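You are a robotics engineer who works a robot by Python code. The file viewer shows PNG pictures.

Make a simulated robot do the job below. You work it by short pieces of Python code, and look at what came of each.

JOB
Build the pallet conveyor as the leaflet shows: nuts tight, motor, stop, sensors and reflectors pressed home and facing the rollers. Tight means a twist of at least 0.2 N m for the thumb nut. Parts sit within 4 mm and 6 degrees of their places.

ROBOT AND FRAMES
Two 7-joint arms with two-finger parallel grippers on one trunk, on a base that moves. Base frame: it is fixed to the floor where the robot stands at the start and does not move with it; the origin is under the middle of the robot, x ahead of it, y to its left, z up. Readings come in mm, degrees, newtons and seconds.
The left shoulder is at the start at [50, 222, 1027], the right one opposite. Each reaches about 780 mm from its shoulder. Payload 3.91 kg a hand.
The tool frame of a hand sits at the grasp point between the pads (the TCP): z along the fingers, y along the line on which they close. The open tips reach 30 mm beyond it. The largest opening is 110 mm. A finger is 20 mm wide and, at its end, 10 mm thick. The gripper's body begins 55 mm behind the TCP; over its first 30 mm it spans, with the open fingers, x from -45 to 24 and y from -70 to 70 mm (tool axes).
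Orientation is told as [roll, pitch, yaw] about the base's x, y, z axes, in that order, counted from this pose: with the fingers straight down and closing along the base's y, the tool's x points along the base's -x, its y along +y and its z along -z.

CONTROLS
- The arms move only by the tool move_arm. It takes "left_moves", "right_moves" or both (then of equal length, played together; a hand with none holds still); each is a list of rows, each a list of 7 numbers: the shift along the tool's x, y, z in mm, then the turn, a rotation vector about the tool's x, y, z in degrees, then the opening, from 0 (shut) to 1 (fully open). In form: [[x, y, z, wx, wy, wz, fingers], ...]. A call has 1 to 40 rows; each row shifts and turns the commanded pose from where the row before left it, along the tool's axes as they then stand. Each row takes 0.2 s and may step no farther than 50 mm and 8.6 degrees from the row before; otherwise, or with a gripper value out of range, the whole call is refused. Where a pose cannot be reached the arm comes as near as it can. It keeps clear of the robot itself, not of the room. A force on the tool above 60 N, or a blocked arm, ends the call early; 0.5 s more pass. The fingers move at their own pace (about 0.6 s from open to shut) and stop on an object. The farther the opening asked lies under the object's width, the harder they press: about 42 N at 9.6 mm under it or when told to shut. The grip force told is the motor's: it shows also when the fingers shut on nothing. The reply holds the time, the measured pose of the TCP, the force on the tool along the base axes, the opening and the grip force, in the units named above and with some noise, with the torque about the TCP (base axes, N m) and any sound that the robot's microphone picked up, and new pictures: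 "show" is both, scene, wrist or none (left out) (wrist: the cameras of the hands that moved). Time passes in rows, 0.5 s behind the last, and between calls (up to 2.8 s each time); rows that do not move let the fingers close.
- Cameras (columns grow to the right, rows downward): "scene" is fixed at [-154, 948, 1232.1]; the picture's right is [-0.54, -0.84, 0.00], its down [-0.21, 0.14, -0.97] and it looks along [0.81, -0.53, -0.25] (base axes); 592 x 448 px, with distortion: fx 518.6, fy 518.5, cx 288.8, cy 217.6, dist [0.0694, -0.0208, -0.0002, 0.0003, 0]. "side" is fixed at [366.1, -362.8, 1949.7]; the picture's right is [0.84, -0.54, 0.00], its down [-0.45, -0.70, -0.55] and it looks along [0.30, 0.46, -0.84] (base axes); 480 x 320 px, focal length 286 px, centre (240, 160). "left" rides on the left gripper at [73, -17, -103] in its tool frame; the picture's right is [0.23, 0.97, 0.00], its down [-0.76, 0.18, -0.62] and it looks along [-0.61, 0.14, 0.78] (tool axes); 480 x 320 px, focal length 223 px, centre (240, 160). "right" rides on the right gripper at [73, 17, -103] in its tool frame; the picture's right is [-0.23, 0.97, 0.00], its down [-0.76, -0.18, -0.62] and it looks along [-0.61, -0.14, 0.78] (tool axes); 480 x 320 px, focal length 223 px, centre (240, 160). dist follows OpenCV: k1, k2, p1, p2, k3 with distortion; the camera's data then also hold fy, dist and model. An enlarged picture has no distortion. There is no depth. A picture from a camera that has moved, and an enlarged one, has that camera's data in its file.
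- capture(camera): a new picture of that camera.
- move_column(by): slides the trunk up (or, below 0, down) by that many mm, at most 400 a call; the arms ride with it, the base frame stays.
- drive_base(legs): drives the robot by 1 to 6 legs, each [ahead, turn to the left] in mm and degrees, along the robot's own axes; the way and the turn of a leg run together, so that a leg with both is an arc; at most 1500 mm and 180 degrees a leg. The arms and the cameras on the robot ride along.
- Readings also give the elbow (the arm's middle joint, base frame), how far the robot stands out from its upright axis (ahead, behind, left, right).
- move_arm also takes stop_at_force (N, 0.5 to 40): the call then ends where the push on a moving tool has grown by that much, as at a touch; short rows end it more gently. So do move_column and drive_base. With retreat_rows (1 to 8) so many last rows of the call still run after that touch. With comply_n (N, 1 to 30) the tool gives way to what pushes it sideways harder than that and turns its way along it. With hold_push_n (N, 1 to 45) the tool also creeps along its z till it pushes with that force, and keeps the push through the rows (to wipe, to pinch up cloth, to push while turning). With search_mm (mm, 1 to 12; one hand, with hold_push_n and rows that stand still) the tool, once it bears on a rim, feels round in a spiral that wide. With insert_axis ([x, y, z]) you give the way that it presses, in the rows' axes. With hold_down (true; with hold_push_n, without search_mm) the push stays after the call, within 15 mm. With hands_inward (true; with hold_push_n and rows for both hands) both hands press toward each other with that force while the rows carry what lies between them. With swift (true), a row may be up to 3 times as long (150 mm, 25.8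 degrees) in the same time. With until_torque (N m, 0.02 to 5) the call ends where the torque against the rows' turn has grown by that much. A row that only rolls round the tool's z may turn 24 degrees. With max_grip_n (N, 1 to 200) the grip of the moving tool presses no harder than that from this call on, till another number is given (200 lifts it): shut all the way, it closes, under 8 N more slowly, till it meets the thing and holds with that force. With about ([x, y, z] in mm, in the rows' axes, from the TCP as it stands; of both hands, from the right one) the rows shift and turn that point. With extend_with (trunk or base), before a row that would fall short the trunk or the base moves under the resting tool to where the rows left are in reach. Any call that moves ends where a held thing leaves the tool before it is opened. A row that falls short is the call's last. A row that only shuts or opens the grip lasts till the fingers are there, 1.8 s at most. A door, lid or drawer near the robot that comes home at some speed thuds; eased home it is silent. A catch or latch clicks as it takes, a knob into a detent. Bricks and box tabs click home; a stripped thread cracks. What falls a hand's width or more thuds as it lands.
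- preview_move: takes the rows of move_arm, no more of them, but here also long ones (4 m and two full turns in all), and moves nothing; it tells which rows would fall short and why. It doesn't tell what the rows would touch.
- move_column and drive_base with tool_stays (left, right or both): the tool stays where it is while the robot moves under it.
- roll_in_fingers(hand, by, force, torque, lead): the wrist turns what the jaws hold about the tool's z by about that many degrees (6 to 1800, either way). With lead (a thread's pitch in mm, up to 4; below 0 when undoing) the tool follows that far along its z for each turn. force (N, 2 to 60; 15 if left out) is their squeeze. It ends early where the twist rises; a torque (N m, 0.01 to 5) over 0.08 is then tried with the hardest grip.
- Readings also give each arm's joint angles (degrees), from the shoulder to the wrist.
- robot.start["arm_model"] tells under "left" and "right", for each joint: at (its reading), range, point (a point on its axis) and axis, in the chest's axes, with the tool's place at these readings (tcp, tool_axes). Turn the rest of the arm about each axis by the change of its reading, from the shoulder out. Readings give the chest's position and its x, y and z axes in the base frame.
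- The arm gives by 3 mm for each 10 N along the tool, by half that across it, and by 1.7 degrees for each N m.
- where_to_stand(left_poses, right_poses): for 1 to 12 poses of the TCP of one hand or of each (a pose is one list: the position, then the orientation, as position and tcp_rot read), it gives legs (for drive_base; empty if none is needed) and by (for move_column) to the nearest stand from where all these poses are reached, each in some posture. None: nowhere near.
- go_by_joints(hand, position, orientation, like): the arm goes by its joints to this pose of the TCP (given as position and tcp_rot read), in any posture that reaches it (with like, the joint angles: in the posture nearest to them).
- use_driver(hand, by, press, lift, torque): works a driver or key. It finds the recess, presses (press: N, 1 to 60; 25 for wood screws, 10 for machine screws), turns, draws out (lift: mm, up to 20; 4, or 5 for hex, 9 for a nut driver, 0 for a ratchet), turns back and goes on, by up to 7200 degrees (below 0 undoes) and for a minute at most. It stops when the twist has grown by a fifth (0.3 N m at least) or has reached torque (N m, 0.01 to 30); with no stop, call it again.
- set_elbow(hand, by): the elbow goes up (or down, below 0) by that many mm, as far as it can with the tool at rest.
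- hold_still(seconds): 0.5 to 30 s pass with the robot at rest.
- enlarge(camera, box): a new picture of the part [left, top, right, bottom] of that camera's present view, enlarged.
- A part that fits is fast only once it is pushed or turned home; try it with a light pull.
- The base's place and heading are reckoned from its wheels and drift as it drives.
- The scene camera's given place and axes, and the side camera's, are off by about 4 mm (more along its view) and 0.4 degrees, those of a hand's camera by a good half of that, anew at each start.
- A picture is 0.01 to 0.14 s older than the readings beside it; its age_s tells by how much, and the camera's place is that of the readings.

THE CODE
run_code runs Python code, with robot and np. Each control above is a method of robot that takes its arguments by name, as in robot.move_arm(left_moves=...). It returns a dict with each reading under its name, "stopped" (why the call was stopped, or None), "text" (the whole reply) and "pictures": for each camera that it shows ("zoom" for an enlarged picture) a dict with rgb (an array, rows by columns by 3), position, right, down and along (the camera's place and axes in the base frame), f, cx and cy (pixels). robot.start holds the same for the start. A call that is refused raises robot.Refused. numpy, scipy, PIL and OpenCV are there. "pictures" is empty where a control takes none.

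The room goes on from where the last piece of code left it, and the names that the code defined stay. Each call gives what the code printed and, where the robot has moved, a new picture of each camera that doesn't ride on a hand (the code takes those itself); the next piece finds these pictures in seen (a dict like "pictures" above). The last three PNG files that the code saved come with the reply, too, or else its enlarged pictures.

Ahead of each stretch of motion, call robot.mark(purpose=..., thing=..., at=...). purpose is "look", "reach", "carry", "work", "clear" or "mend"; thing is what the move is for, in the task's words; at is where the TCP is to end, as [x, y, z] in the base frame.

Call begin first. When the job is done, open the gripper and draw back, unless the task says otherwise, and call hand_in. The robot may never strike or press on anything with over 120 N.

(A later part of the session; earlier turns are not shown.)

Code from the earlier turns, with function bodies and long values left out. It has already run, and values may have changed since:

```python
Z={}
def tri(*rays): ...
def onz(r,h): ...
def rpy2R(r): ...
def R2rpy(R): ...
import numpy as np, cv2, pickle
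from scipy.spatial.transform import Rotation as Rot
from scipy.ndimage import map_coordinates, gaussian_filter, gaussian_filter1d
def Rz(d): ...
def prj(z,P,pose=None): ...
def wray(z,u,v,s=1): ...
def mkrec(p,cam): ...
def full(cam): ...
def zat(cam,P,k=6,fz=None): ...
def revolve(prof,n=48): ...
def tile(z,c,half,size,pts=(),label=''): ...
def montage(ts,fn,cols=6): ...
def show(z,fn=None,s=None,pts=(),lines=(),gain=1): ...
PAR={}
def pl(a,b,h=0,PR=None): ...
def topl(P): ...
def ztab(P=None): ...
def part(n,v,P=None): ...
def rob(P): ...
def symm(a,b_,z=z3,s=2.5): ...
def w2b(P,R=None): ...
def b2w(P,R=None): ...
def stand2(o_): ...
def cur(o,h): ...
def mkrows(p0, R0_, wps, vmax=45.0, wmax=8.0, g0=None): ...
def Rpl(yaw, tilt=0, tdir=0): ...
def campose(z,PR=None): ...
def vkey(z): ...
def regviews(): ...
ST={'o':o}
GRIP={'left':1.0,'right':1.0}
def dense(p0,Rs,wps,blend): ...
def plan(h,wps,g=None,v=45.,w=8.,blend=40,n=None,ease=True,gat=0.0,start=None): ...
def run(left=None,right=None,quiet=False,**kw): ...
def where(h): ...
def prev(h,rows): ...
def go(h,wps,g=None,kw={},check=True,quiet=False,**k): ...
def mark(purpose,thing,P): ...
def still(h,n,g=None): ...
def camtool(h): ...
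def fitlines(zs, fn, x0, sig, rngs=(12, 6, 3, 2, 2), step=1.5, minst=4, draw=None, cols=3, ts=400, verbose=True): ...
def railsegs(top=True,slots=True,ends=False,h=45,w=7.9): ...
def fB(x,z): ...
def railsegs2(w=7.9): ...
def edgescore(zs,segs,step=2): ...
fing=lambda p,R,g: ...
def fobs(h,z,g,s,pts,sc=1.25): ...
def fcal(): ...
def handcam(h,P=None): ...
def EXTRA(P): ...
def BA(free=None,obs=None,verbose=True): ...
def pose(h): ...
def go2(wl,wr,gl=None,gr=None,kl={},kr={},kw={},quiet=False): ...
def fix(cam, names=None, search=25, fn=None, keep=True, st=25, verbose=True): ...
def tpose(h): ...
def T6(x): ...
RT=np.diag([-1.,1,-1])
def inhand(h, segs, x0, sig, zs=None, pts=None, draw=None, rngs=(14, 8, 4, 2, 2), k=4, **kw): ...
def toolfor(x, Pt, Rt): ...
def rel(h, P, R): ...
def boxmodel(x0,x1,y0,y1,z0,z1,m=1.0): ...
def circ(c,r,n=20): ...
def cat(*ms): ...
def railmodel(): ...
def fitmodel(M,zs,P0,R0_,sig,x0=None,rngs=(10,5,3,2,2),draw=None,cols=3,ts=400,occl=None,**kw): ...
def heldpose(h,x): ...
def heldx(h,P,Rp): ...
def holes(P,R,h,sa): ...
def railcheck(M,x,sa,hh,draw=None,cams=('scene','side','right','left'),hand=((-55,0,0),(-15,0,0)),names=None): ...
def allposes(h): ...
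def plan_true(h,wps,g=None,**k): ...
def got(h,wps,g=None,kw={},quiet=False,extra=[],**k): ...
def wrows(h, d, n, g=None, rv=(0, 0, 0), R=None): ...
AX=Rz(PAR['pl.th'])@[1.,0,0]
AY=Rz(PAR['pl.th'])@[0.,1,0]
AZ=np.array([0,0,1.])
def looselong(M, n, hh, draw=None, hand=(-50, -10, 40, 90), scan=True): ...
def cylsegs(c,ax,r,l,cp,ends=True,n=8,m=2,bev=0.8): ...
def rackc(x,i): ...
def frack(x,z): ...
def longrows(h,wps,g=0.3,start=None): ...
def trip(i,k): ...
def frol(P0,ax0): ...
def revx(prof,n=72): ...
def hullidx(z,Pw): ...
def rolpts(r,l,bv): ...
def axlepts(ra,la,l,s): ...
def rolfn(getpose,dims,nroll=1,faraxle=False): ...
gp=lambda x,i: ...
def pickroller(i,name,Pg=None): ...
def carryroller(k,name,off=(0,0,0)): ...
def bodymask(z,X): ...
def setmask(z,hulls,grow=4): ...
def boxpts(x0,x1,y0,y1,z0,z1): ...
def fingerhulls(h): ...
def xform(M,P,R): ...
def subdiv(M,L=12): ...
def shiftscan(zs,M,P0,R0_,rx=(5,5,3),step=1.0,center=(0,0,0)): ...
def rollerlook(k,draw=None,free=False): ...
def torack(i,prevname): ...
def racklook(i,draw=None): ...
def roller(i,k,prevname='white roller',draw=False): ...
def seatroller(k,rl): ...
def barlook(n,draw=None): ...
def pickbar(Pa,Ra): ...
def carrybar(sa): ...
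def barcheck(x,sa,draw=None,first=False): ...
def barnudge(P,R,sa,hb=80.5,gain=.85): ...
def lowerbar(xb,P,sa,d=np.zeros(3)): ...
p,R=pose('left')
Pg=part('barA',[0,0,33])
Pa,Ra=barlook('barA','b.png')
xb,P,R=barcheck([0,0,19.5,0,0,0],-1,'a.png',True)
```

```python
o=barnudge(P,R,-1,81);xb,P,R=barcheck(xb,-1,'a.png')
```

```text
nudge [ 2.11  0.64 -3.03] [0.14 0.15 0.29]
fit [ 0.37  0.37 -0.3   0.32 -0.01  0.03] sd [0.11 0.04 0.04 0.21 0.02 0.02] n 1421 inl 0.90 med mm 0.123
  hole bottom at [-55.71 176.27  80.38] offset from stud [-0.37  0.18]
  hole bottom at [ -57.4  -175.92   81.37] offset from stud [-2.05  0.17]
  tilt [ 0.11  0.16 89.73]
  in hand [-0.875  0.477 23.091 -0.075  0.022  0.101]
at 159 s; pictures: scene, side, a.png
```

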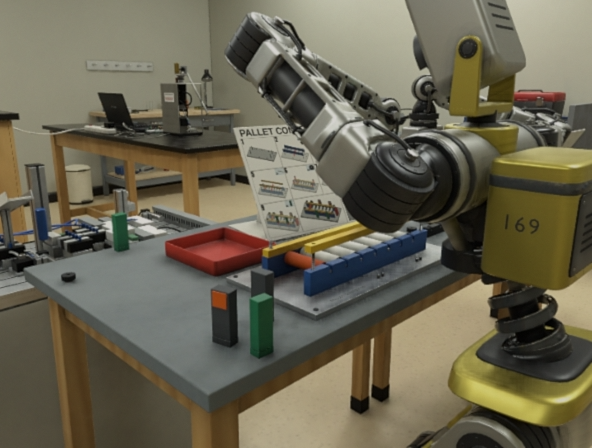

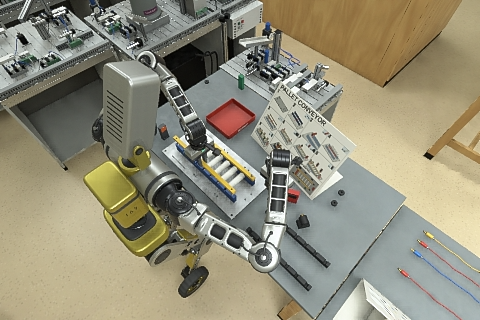

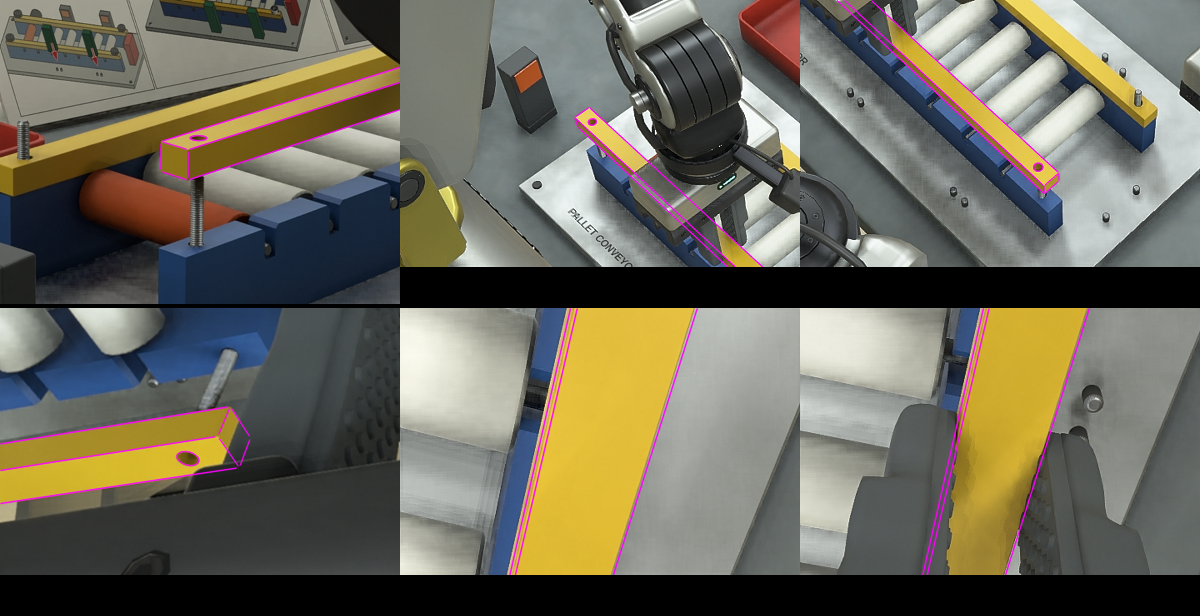

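```python
o=run(left=wrows('left',0.9*AX-0.8*AZ,1,rv=0.2*AZ),quiet=True);xb,P,R=barcheck(xb,-1,'a.png')
offs=[np.linalg.norm(topl(P+R@[s*176.1,0,-13.5])[:2]-[-PAR['g.sa'],s*176.1]) for s in(1,-1)];print(offs)
if max(offs)<1.15: x2,P,R=lowerbar(xb,P,-1)
```

```text
fit [-0.71 -0.53  1.54 -0.34  0.09 -0.05] sd [0.1  0.03 0.04 0.17 0.01 0.02] n 1492 inl 0.91 med mm 0.141
  hole bottom at [-55.46 176.23  79.85] offset from stud [-0.12  0.14]
  hole bottom at [ -54.76 -175.97   80.95] offset from stud [0.59 0.13]
  tilt [-0.19  0.18 90.11]
  in hand [-0.162 -0.056 21.551  0.261  0.117  0.151]
[np.float64(0.17823847181987257), np.float64(0.6016943544434229)]
None [0.1, -0.2, -0.5] [0.0, 0.0, -0.06]
fit [ 0.42  0.29 -0.65  0.46  0.01  0.07] sd [0.1  0.04 0.04 0.2  0.02 0.02] n 1485 inl 0.88 med mm 0.119
  hole bottom at [-56.07 176.7   68.81] offset from stud [-0.73  0.6 ]
  hole bottom at [ -54.98 -175.5    69.64] offset from stud [0.36 0.59]
  tilt [ 0.23  0.14 90.18]
  in hand [-0.585  0.226 22.208 -0.194  0.129  0.086]
stopped in row 7 (left hand): the force on the tool changed by as much as was asked; the commanded pose now lies on the row's line, as far along as the tool got [0.5, 0.2, 0.8] [0.02, 0.01, -0.02]
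fit [ 0.39  0.42 -1.02  0.44 -0.16  0.02] sd [0.11 0.04 0.04 0.22 0.02 0.02] n 1500 inl 0.83 med mm 0.119
  hole bottom at [-55.91 176.81  45.59] offset from stud [-0.57  0.72]
  hole bottom at [ -54.85 -175.38   45.21] offset from stud [0.49 0.71]
  tilt [ 0.14 -0.06 90.17]
  in hand [-0.547  0.357 22.573 -0.178 -0.049  0.128]
at 163 s; pictures: scene, side, a.png
```

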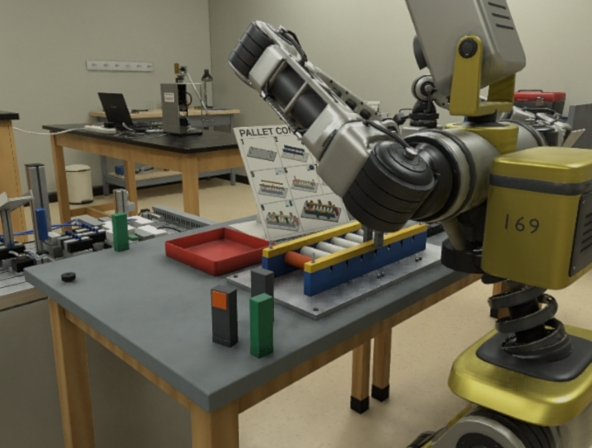

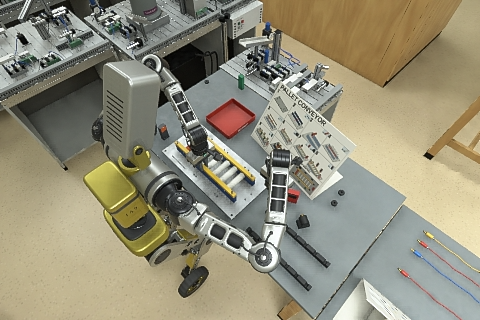

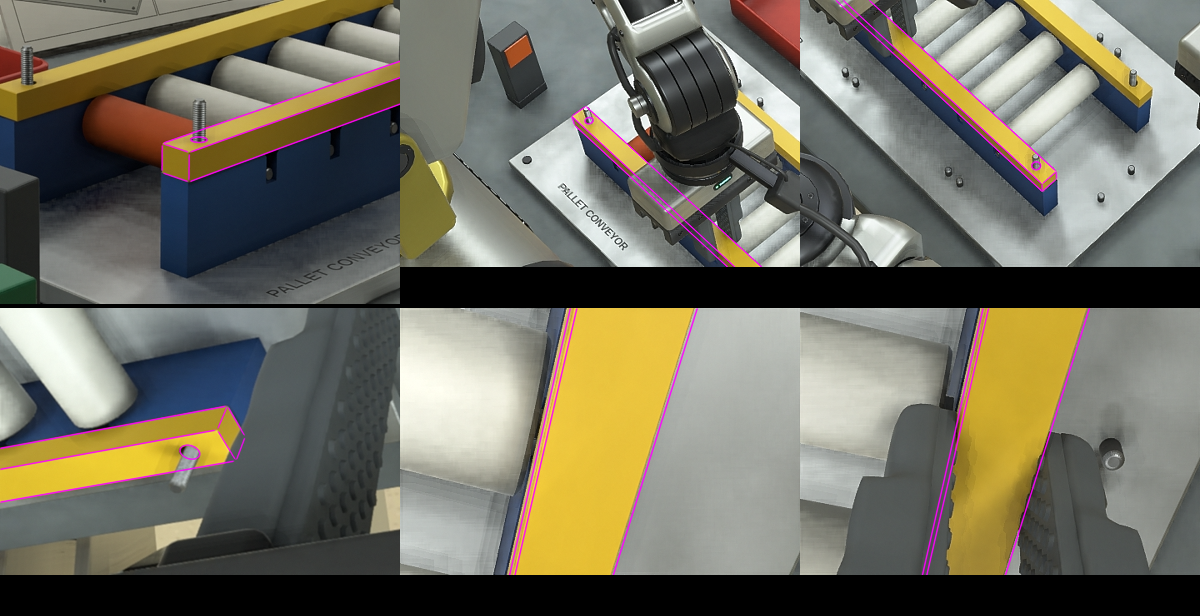

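```python
p,R=pose('left')
mark('clear','yellow bar',p+[0,0,55]);run(left=still('left',1,0.42),quiet=True)
o=go('left',[(p+[0,0,65],None),(pl(240,410,120),Rpl(45))],v=[35,45],blend=28)
def nutmodel(r=14,h=14,hc=4):
    return revolve([(r,hc),(r,h)],60)
def circsegs(c,r,R=np.eye(3),n=40):
    return circ([0,0,0],r,n)[0]@R.T+c
def nutfn(getc,dims,hole=True):
    cache={}
    def fn(x,z):
        c,R=getc(x,z);r,h,hc,rh=dims(x);B=revolve([(r,hc-h),(r,0)],60)@R.T+c
        if id(z) not in cache:cache[id(z)]=hullidx(z,B)
        S=[B[cache[id(z)]]]
        if hole:S.append(circsegs(c,rh,R,20))
        return np.vstack(S)
    return fn
N1=pl(341.4,449.4,2);N2=pl(55.5,-319.7,2);N3=np.array([966.9,-151.6,863]);N4=np.array([1025.6,-131.9,863])
zr_=zat('right',N2);zn=[mkrec(Z['sc_b'],'scene'),mkrec(Z['sd_left'],'side'),zat('scene',N1),mkrec(Z['sc_c'],'scene'),mkrec(Z['sd_right'],'side'),zr_]
which={id(z):(0 if i<3 else 1) for i,z in enumerate(zn)}
N1=tri(wray(zn[0],152,525,2),wray(zn[1],653,129,2.5))[0];N2=tri(wray(zn[3],436,480,2),wray(zn[4],381,173,2.5))[0];print(topl(N1),topl(N2))
gc=lambda x,z:(np.r_[(N1,N2)[which[id(z)]][:2]+x[2*which[id(z)]:2*which[id(z)]+2],ztab()+x[5]],np.eye(3))
xn=fitlines(zn,nutfn(gc,lambda x:x[4:8]),[0,0,0,0,14,14,4,3.3],[3,3,3,3,1,2,2,.5],rngs=(8,5,3,2,2),step=.7)
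fn=nutfn(gc,lambda x:x[4:8])
montage([tile(z,prj(z,gc(xn,z)[0]),24/(((gc(xn,z)[0]-campose(z)[0])@campose(z)[1])[2]/z['f']),380,[(prj(z,fn(xn,z).mean(1)),(255,0,255))]) for z in zn],'a.png',3)
N1=gc(xn,zn[0])[0];N2=gc(xn,zn[3])[0];print(topl(N1),topl(N2))
```

```text
t=167.7 stop=None
 left p=[792.9, 726.4, 980.3] r=[0.2, 0.0, 56.0] F=[-0.3, -0.8, -0.2] T=[0.02, 0.02, -0.02] gap=46.2 gf=0.2
    q=[108.1, 41.1, -111.1, 57.7, -73.9, 90.0, -121.5] elbow=[505.4, 718.5, 1166.6]
 base=[318.4, 267.1, 11.6] chest=[314.6, 266.7, 1099.1]
 >> left joints allow a turn about the tool's z of: [50.0, -300.0]
 >> stops so far: 1
   plate coords left [242.32 410.46 120.37] rpy [ 0.14 -0.03 44.91]
[342.174 447.56    1.831] [  54.888 -319.807    2.14 ]
fit [-0.55  0.11 -1.    1.62 12.94 13.8   4.64  3.23] sd [0.33 0.07 0.06 0.05 0.04 0.12 0.15 0.06] n 602 inl 0.77 med mm 0.216
[341.658 447.78    1.914] [  54.24  -318.014    1.914]
at 168 s; pictures: scene, side, a.png
```

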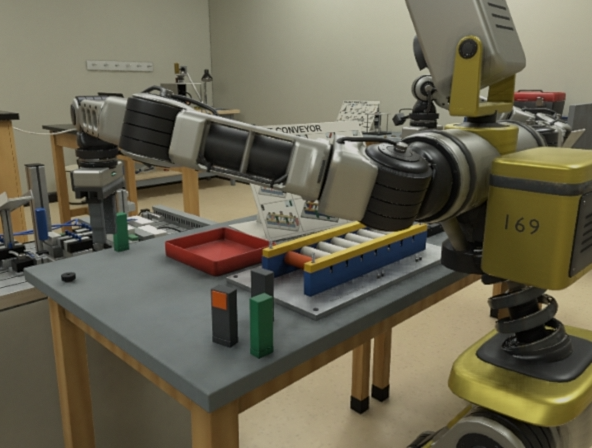

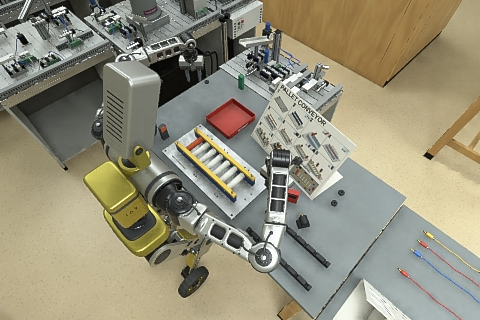

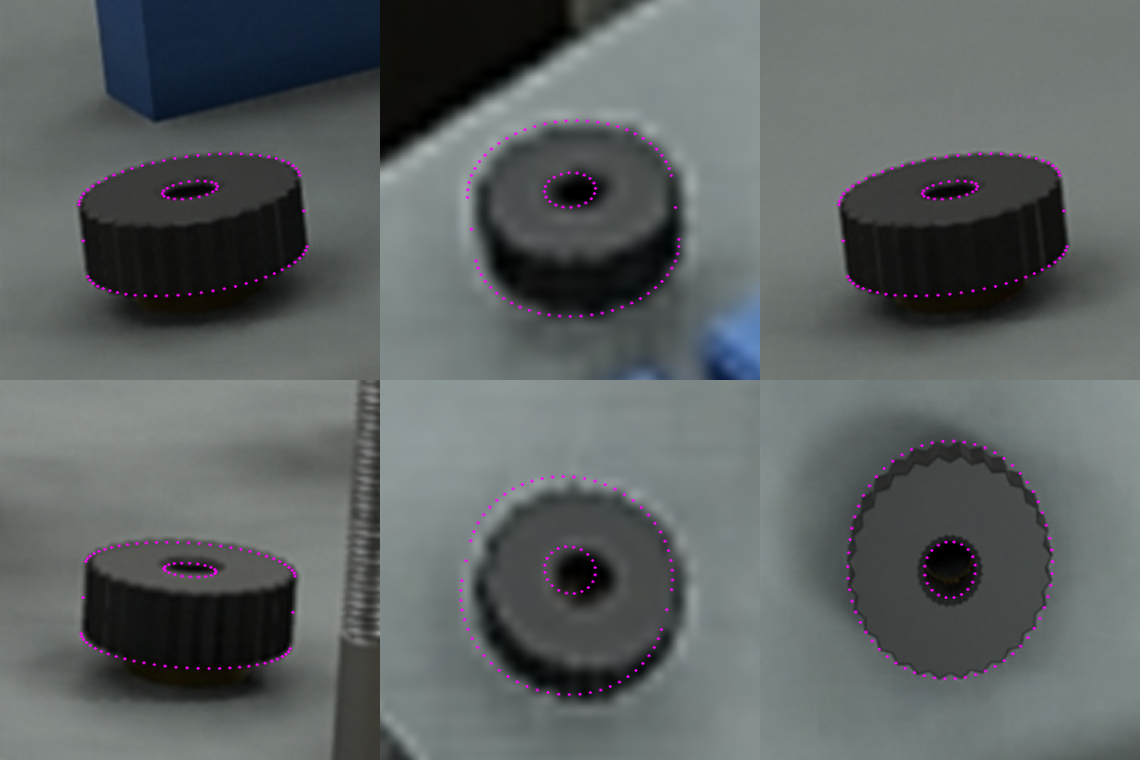

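```python
z=zat('scene',pl(-55.3,176.1,68));hs=np.arange(60,76,.05)
X=prj(z,np.array([pl(-55.3,176.1,h) for h in hs]));g=z['rgb'].astype(float).mean(2)
prof=np.mean([map_coordinates(g,[X[:,1]-.5,X[:,0]-.5+du],order=1) for du in np.arange(-5,5.1)],0);prof-=gaussian_filter1d(prof,30)
ps=np.arange(.6,3,.01);pw=[abs((prof*np.exp(2j*np.pi*hs/p_)).sum()) for p_ in ps];print('pitch',ps[np.argmax(pw)])
NUTD=[13.0,13.8,4.6,3.9]
def nutlook(h,c0,draw=None,dz=1.5,sr=5,R=np.eye(3),hole=True):
    z=setmask(zat(h,c0,5),fingerhulls(h),3)
    gc=lambda x,z:(c0+x[:3],R);fn=nutfn(gc,lambda x:NUTD,hole=False)
    S=fn(np.zeros(3),z);M=(S-c0,np.tile([[0,0,1.],[0,0,1]],(len(S),1,1)))
    g=shiftscan([z],M,c0,np.eye(3),rx=(sr,sr,0),step=.5)
    fn=nutfn(gc,lambda x:NUTD,hole=hole)
    x=fitlines([z],fn,g,[4,4,dz],rngs=(8,5,4,3),step=.5,draw=draw,cols=1,ts=700)
    p,Rt=tpose(h);print(' nut top in tool',np.round(Rt.T@(c0+x-p),2),'plate',np.round(topl(c0+x),2));return c0+x
mark('reach','thumb nut',N2+[0,0,19.5])
o=go('right',[(N2+[0,0,75],Rpl(180)),(N2+[0,0,44],None)],g=0.38,v=[40,16],blend=20)
c=nutlook('right',N2,'a.png')
```

```text
pitch 1.0100000000000002
t=169.1 stop=None
 right p=[750.5, -26.3, 906.9] r=[-0.1, 0.2, -168.8] F=[0.6, -0.3, -0.1] T=[0.0, 0.01, -0.02] gap=41.4 gf=0.1
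    q=[72.3, 81.0, -71.2, 114.3, -91.9, 92.1, 33.2] elbow=[529.6, -212.2, 1084.6]
 base=[318.4, 267.1, 11.6] chest=[314.6, 266.6, 1099.1]
 >> right joints allow a turn about the tool's z of: [130.0, -200.0]
 >> stops so far: 1
   plate coords right [  54.43 -318.5    45.8 ] rpy [  -0.11    0.02 -179.92]
Traceback (most recent call last):
  File "code70", line 17, in <module>
    c=nutlook('right',N2,'a.png')
  File "code70", line 13, in nutlook
    x=fitlines([z],fn,g,[4,4,dz],rngs=(8,5,4,3),step=.5,draw=draw,cols=1,ts=700)
  File "code28", line 27, in fitlines
    w0=np.concatenate([d[6] for d in data]);mm=np.concatenate([d[7] for d in data])
ValueError: need at least one array to concatenate
at 169 s; pictures: scene, side, 1840_zoom.png, 1841_zoom.png, 1847_zoom.png
```

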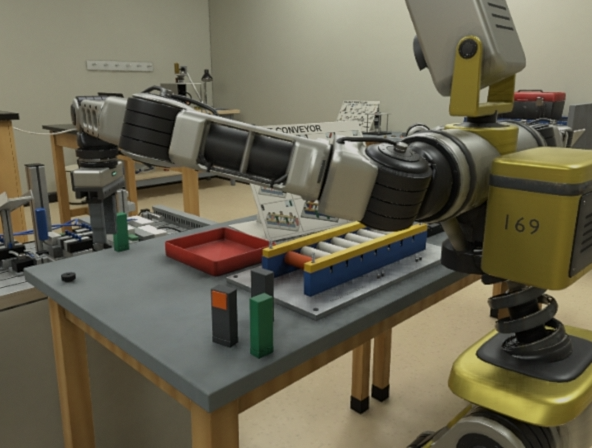

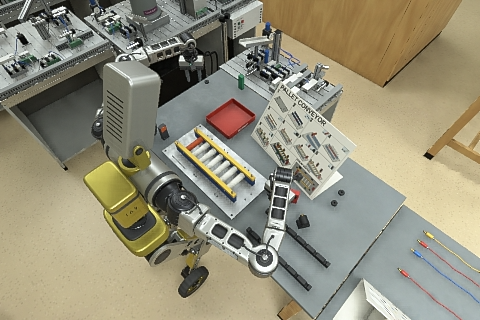

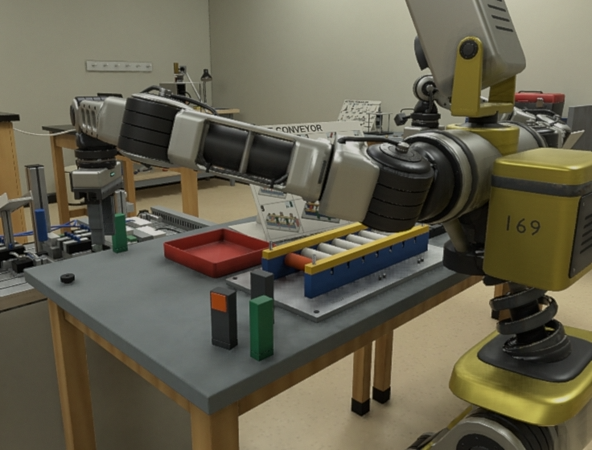

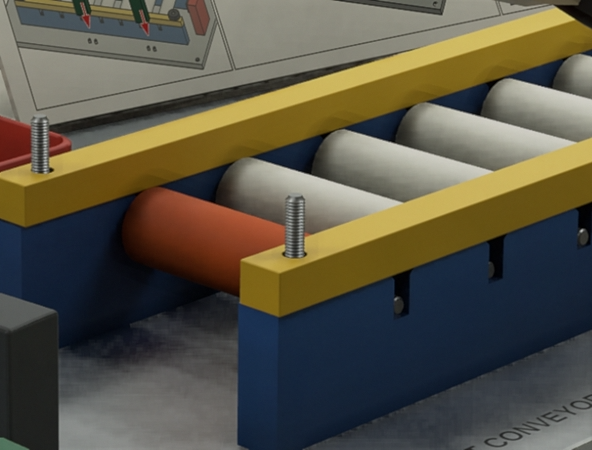

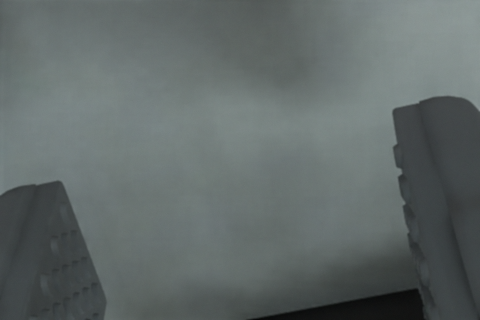

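```python
show(full('right'),'a.png',pts=[N2]);show(zat('side',N2,4),'b.png',pts=[N2]);print(topl(N2),ST['o']['text'])
```

```text
[  54.24  -318.014    1.914] time: 169.1
left_position: [793.0, 726.0, 980.2]
left_tcp_rot: [0.2, 0.0, 56.0]
left_ft_force: [0.3, 0.2, 0.0]
left_torque: [0.02, 0.02, 0.01]
left_finger_gap: 46.2
left_finger_force: 0.1
left_joint angles: [108.1, 41.1, -111.1, 57.8, -73.9, 90.0, -121.5]
left_elbow: [505.4, 718.5, 1166.6]
right_position: [750.5, -26.3, 906.9]
right_tcp_rot: [-0.1, 0.2, -168.8]
right_ft_force: [0.6, -0.3, -0.1]
right_torque: [0.0, 0.01, -0.02]
right_finger_gap: 41.4
right_finger_force: 0.1
right_joint angles: [72.3, 81.0, -71.2, 114.3, -91.9, 92.1, 33.2]
right_elbow: [529.6, -212.2, 1084.6]
right joints allow a turn about the tool's z of: [130.0, -200.0]
trunk travel left (down, up): [-343.0, 140.0]
robot x, y, heading: [318.4, 267.1, 11.6]
stands out: [617.0, 293.0, 471.0, 576.0]
chest position: [314.6, 266.6, 1099.1]
chest axes: [[0.9797, 0.2005, 0.0], [-0.2005, 0.9797, 0.0], [0.0, 0.0, 1.0]]
stops so far: 1
at 169 s; pictures: a.png, b.png
```

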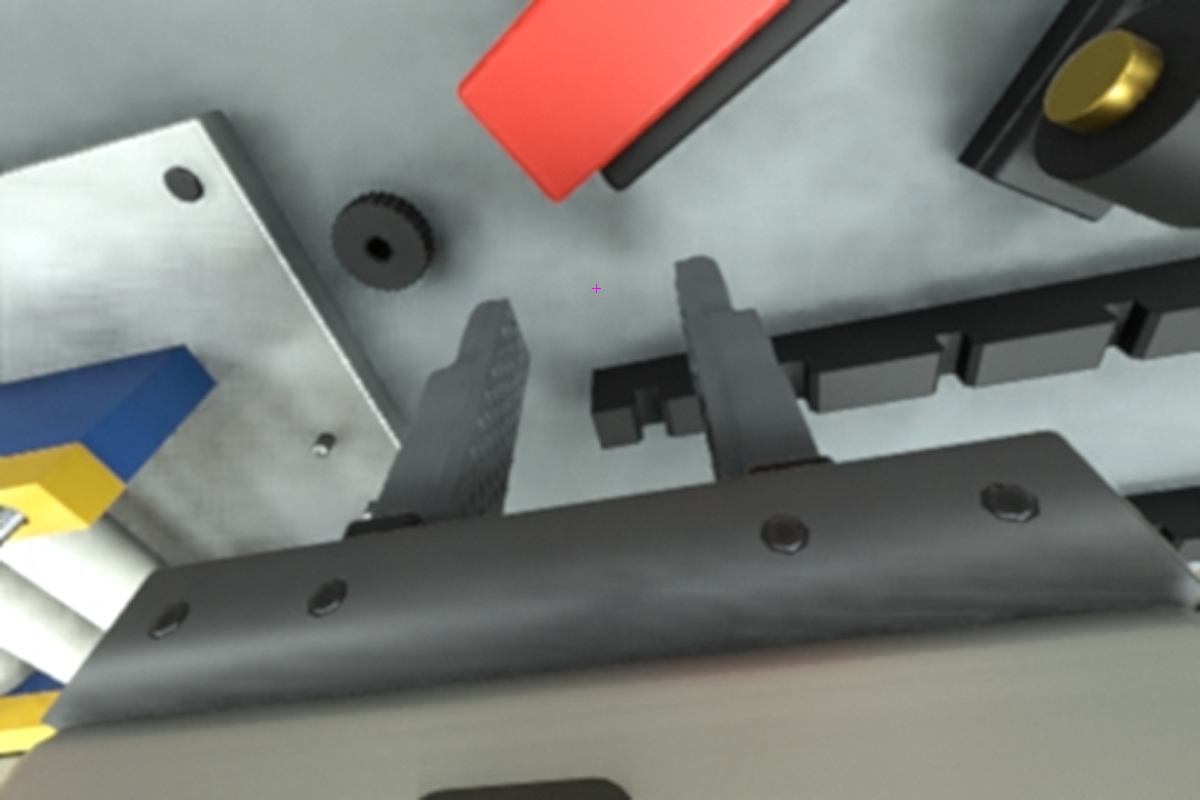

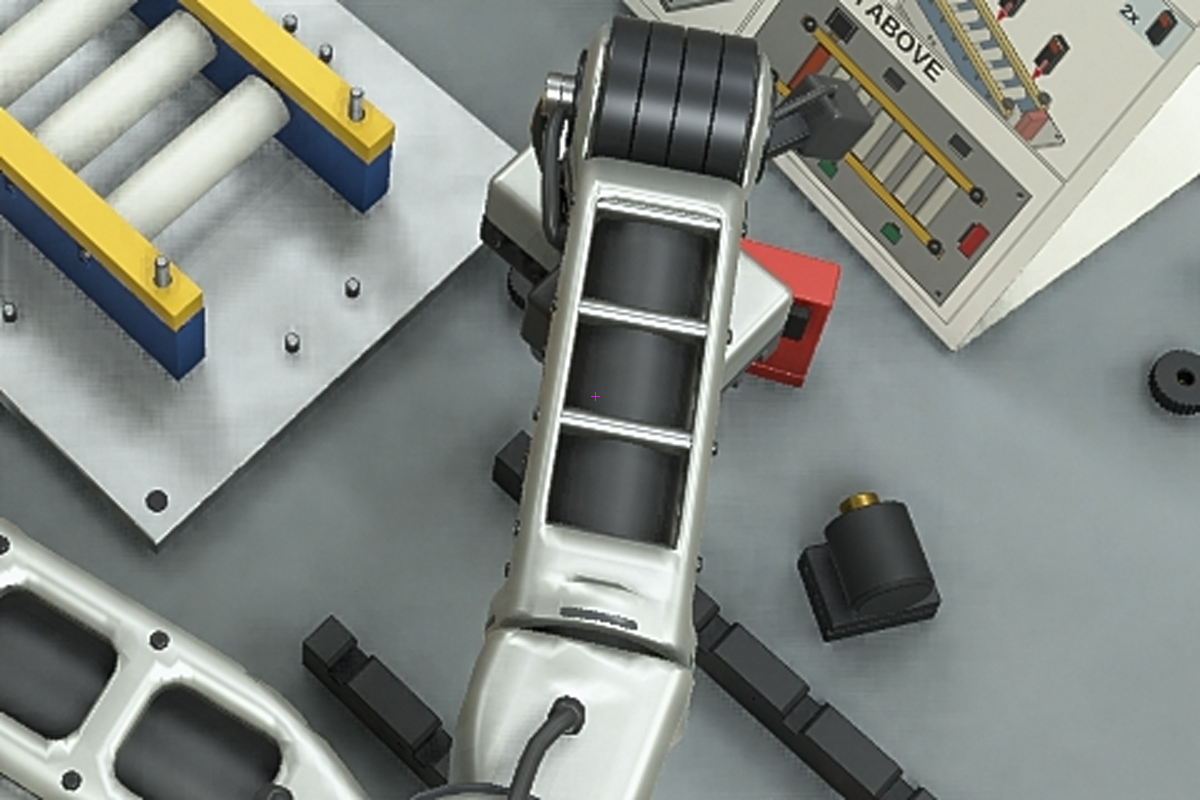

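```python
z=full('right');c0=onz(wray(z,378,246,2.5),N2[2]);print(topl(c0))
c=nutlook('right',c0,'a.png')
o=robot.hold_still(seconds=0.5);ST['o']=o
c=nutlook('right',c,'b.png')
```

```text
[  79.822 -263.041    1.914]
fit [-1.27  0.12 -0.77] sd [0.12 0.12 0.27] n 191 inl 0.53 med mm 0.116
 nut top in tool [ 24.23 -55.71  44.78] plate [  78.6  -262.67    1.14]
fit [-0.2   0.14 -0.06] sd [0.12 0.13 0.29] n 183 inl 0.52 med mm 0.123
 nut top in tool [ 23.83 -55.94  45.06] plate [  78.43 -262.49    1.08]
at 170 s; pictures: scene, side, a.png, b.png
```

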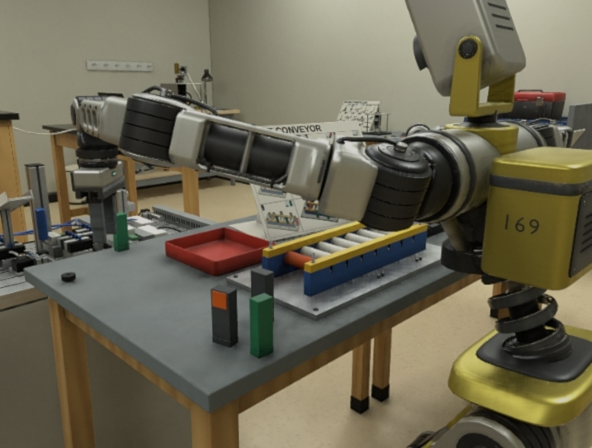

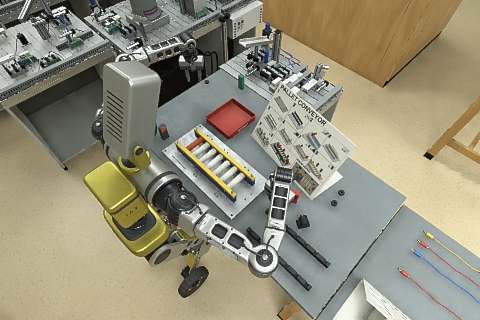

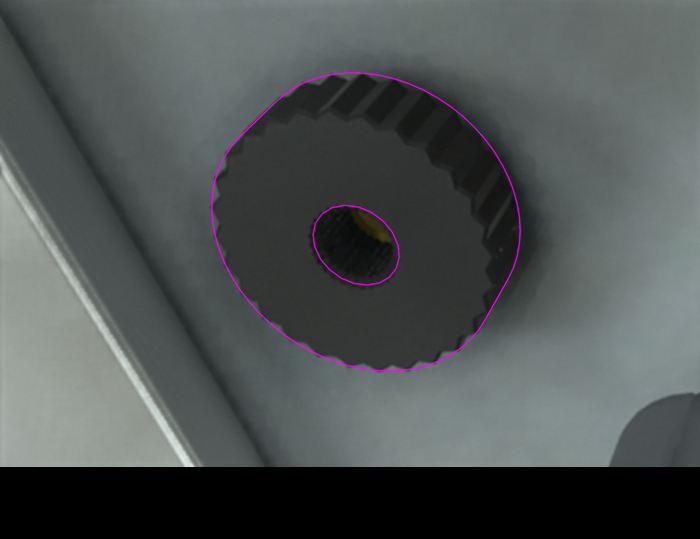

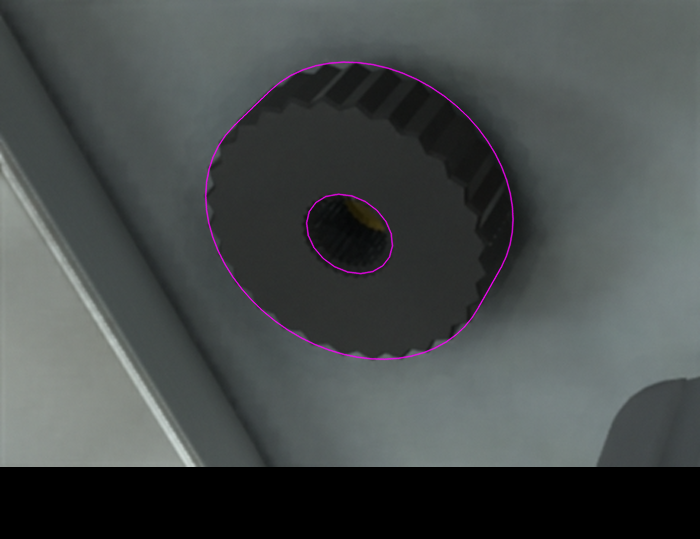

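```python
mark('mend','thumb nut',c+[0,0,19.5])
p,R=pose('right')
o=go('right',[((p+c)/2*[1,1,0]+[0,0,c[2]+60],Rpl(-135)),(c+[0,0,42],Rpl(-90))],blend=25)
c=nutlook('right',c,'a.png');show(full('right'),'b.png')
```

```text
t=172.6 stop=None
 right p=[764.2, 33.8, 902.7] r=[-0.2, 0.0, -78.8] F=[-0.2, -1.1, 0.2] T=[0.02, -0.01, 0.0] gap=41.4 gf=0.1
    q=[74.1, 70.1, -72.7, 113.1, -94.0, 94.3, -47.5] elbow=[575.3, -185.6, 1070.6]
 base=[318.4, 267.1, 11.6] chest=[315.8, 267.8, 1100.3]
 >> right joints allow a turn about the tool's z of: [220.0, -120.0]
 >> stops so far: 1
   plate coords right [  78.87 -260.77   42.16] rpy [ -0.12  -0.1  -90.05]
fit [-0.17  0.04 -0.18] sd [0.03 0.14 0.28] n 196 inl 0.49 med mm 0.147
 nut top in tool [-1.57 -0.51 41.26] plate [  78.27 -262.41    0.9 ]
at 173 s; pictures: scene, side, a.png, b.png
```

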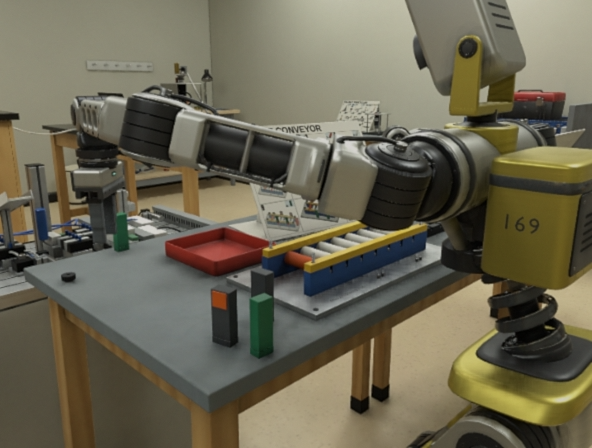

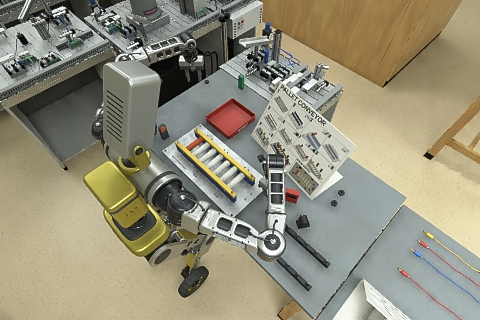

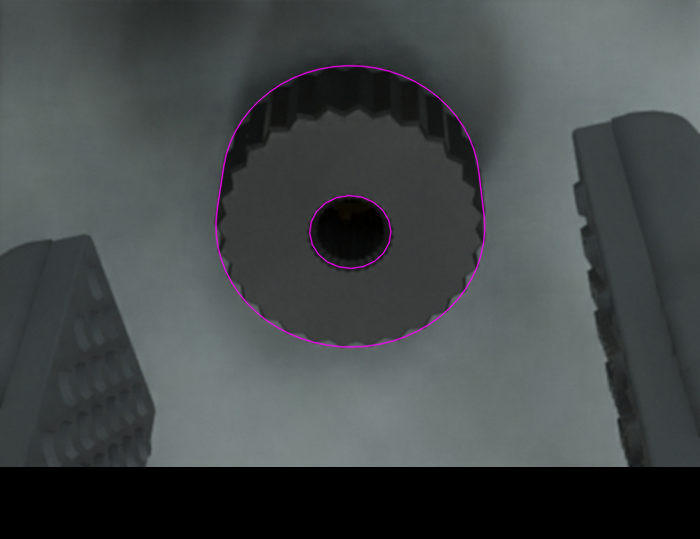

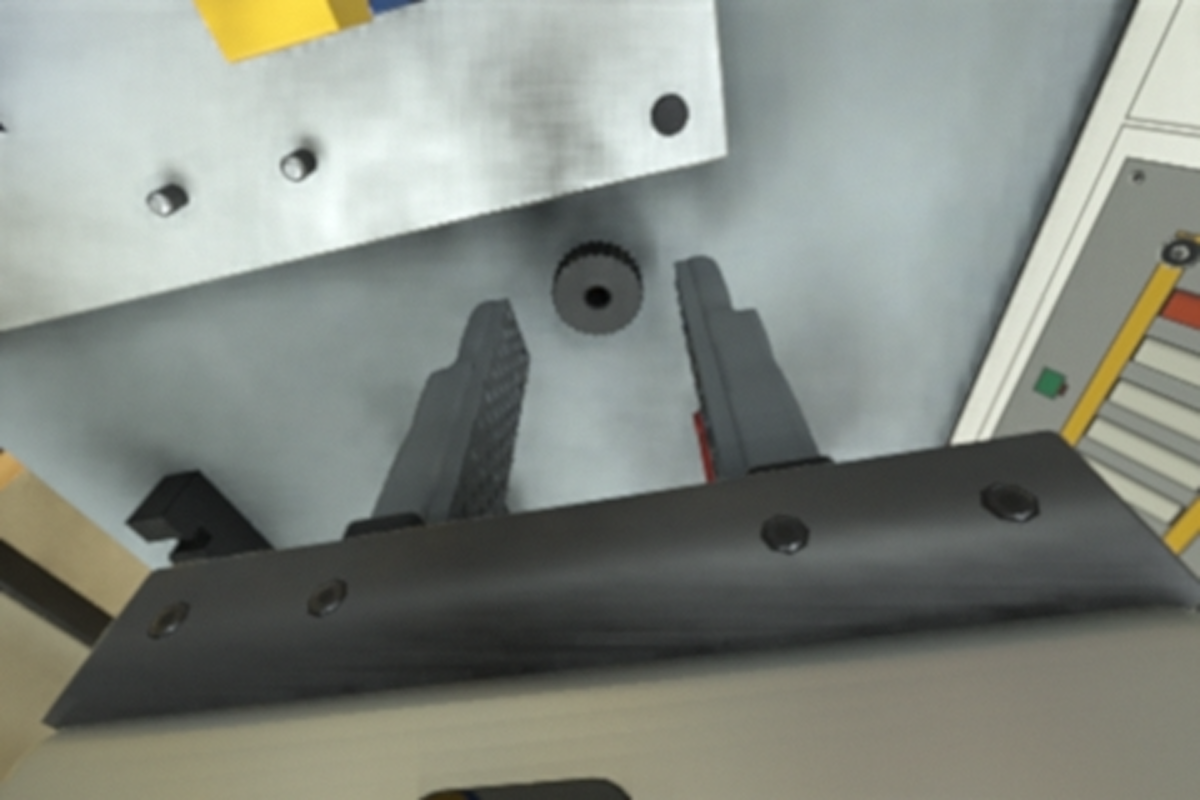

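```python
def picknut(h,c):
    p,R=tpose(h);d=c+[0,0,19.3]-p;dz=d[2];dl=d*[1,1,0]
    o=run(**{h:wrows(h,dl+AZ*dz*.45,1)+wrows(h,AZ*dz*.55,2)},quiet=True)
    c2=nutlook(h,c);p,R=tpose(h);t=R.T@(c2-p)
    fixr=[[float(t[0]*.9),float(t[1]*.5),0,0,0,0,GRIP[h]]] if abs(t[0])>0.9 else []
    o=run(**{h:fixr+still(h,1,0.0)},quiet=True);print(' grip',o[h+'_finger_gap'],o[h+'_ft_force']);assert 22<o[h+'_finger_gap']<27
def heldnut(h,draw=None):
    p,R=tpose(h);c=nutlook(h,p+R@[0,0,19.3],draw,sr=2,R=R@RT);return R.T@(c-p)
STUD=lambda sa,sb:pl(sa*PAR['g.sa'],sb*PAR['g.sb'],77.5)
mark('reach','thumb nut',c+[0,0,19.3]);picknut('right',c)
p,R=pose('right');S=STUD(1,-1);mark('carry','thumb nut',S+[0,0,31])
o=go('right',[(np.r_[p[:2],S[2]+60],None),(S+[0,0,33.2+22],Rpl(-90))],v=[35,25],blend=25)
tn=heldnut('right','a.png');fix('right',search=15,fn='b.png');show(full('right'),'c.png',pts=[S]);allposes('right')
```

```text
fit [ 1.25 -0.83 -0.16] sd [0.03 0.13 0.22] n 194 inl 0.47 med mm 0.144
 nut top in tool [-0.68  0.14 19.05] plate [  79.33 -263.48    0.74]
 grip 24.6 [-0.2, 0.1, 0.0]
t=176.6 stop=None
 right p=[724.6, 113.1, 994.8] r=[-0.1, -0.1, -78.8] F=[0.1, -0.2, -0.5] T=[0.0, -0.04, 0.02] gap=24.6 gf=42.0
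    q=[87.4, 58.9, -71.1, 119.8, -82.8, 105.2, -27.9] elbow=[624.0, -145.9, 1107.3]
 base=[318.4, 267.1, 11.6] chest=[315.2, 267.4, 1108.7]
 >> right joints allow a turn about the tool's z of: [200.0, -140.0]
 >> stops so far: 1
   plate coords right [  55.33 -176.62  133.38] rpy [  0.02   0.   -90.14]
fit [ 0.07 -1.95 -1.55] sd [0.06 0.2  0.33] n 108 inl 0.35 med mm 0.199
 nut top in tool [-1.92 -0.32 20.85] plate [  55.01 -178.54  112.52]
view (61, 'right') n 4 med mm 0.03 worst sta 0.04
right ['scrFR', 'scrNR', 'sta', 'stb']
V42.tx=-0.18(0.47) V42.rx=-0.06(0.13) V42.ty=1.17(0.60) V42.ry=0.03(0.10) V42.tz=0.61(0.27) V42.rz=-0.04(0.05)
tcp  [  55.32 -177.55  134.29] [ -0.1   -0.1  -89.91]
cam  [  55.33 -176.62  133.38] [  0.02   0.   -90.14]
true [  54.88 -177.96  133.72] [  0.    -0.06 -90.1 ]
at 177 s; pictures: scene, side, a.png, b.png, c.png
```

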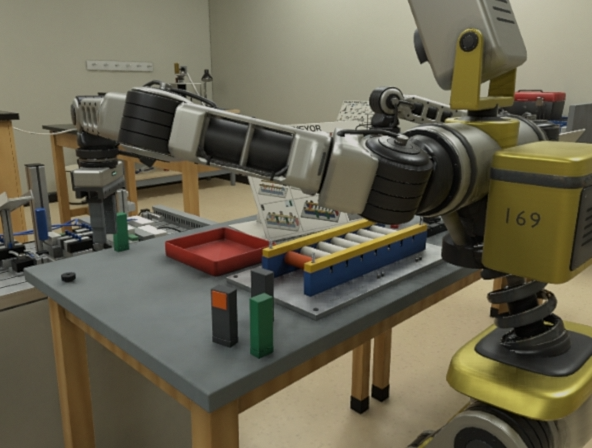

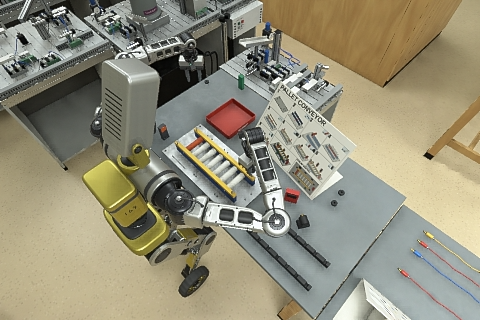

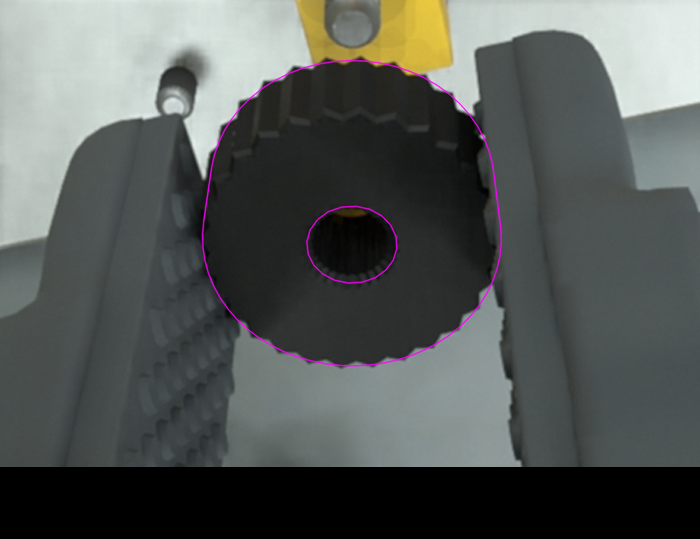

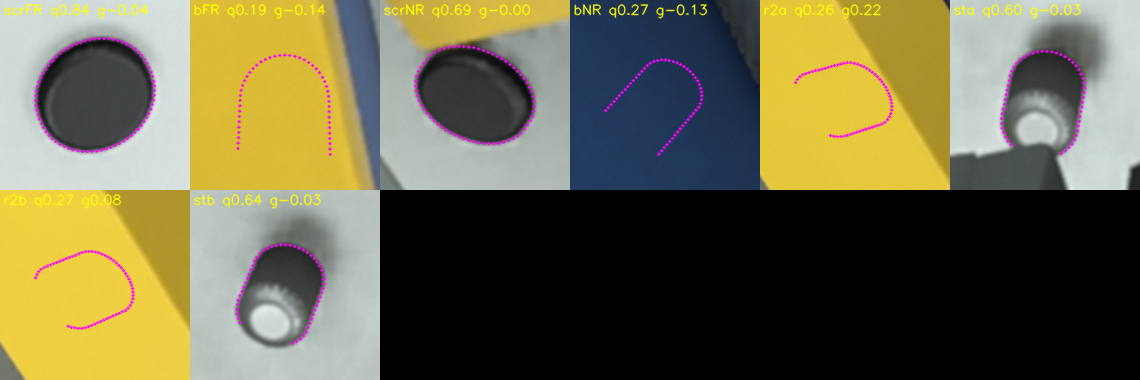

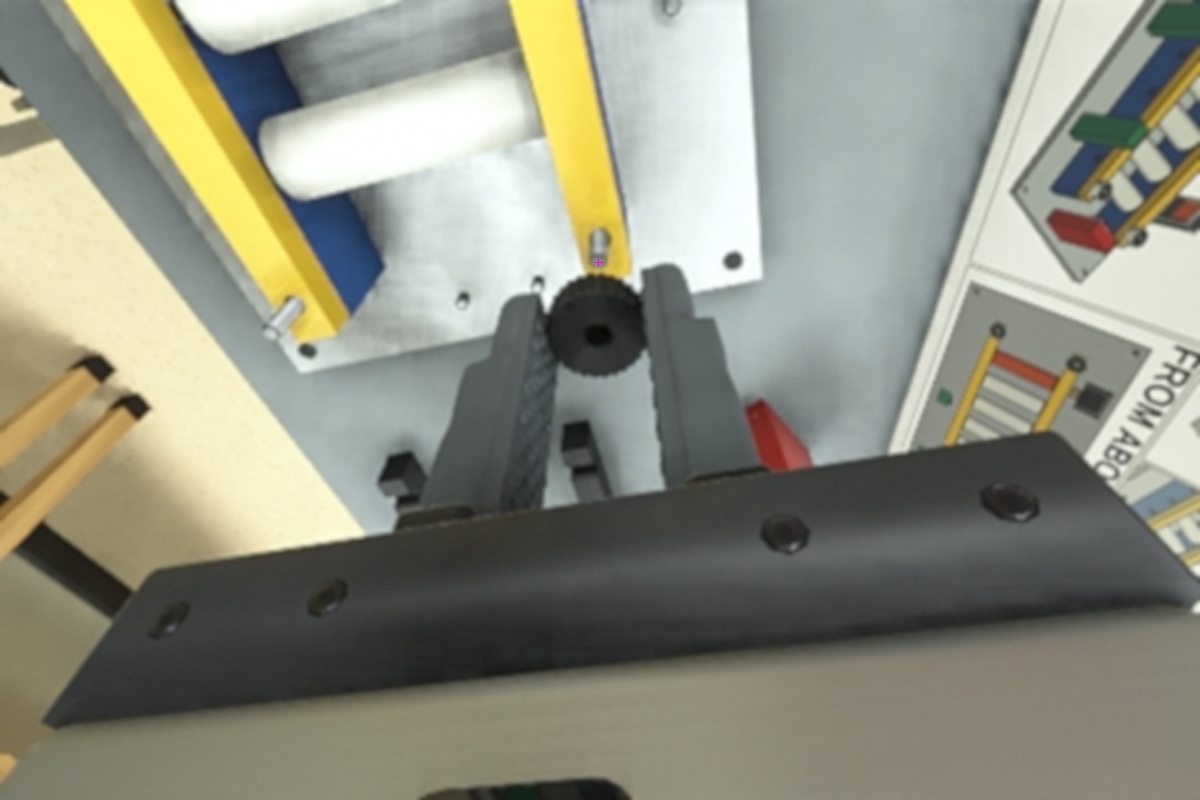

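```python
def heldnut(h,z0=19.1,draw=None):
    p,R=tpose(h);c=nutlook(h,p+R@[0,0,z0],draw,dz=0.05,sr=2,R=R@RT);return R.T@(c-p)
def nutoff(h,tn,S,search=8):
    fix(h,search=search,verbose=False);p,R=tpose(h);b=p+R@(tn+[0,0,13.8]);d=Rz(-PAR['pl.th'])@(b-S)
    print(' nut bottom from stud tip',np.round(d,2),'tool rpy',np.round(R2rpy(Rz(-PAR['pl.th'])@R),2));return b-S
tn=heldnut('right',19.05);d=nutoff('right',tn,S)
o=run(right=wrows('right',-d*[.9,.9,0]-(d[2]-3)*AZ*.6,1)+wrows('right',-(d[2]-3)*AZ*.4,1),quiet=True)
d=nutoff('right',tn,S)
o=run(right=wrows('right',-d*[.6,.6,0]-1*AZ,1)+wrows('right',-9*AZ,6),stop_at_force=5)
d=nutoff('right',tn,S);tn2=heldnut('right',19.05,'a.png');show(zat('side',S),'b.png')
```

```text
fit [ 0.12 -1.   -0.01] sd [0.05 0.06 0.05] n 100 inl 0.35 med mm 0.201
 nut top in tool [-1.   -0.08 19.06] plate [  54.8  -178.98  114.66]
 nut bottom from stud tip [-0.54 -2.9  23.36] tool rpy [  0.    -0.06 -90.1 ]
 nut bottom from stud tip [-0.16  0.05  2.81] tool rpy [  0.07  -0.11 -90.04]
t=179.2 stop=None
 right p=[724.0, 117.0, 964.3] r=[-0.1, 0.0, -78.8] F=[-0.4, -0.5, -0.1] T=[0.04, 0.01, -0.01] gap=24.6 gf=42.0
    q=[83.5, 59.4, -72.9, 121.2, -86.9, 101.6, -27.9] elbow=[622.5, -148.7, 1095.3]
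 base=[318.4, 267.1, 11.6] chest=[315.5, 267.4, 1108.5]
 >> right joints allow a turn about the tool's z of: [200.0, -140.0]
 >> stops so far: 1
   plate coords right [  54.31 -174.03  101.99] rpy [ -0.03  -0.07 -90.02]
 nut bottom from stud tip [-0.38 -0.18 -8.  ] tool rpy [ -0.04  -0.1  -90.1 ]
fit [ 0.11 -0.94 -0.01] sd [0.06 0.06 0.05] n 102 inl 0.28 med mm 0.199
 nut top in tool [-0.94 -0.08 19.06] plate [  54.98 -176.2    83.3 ]
at 179 s; pictures: scene, side, a.png, b.png
```

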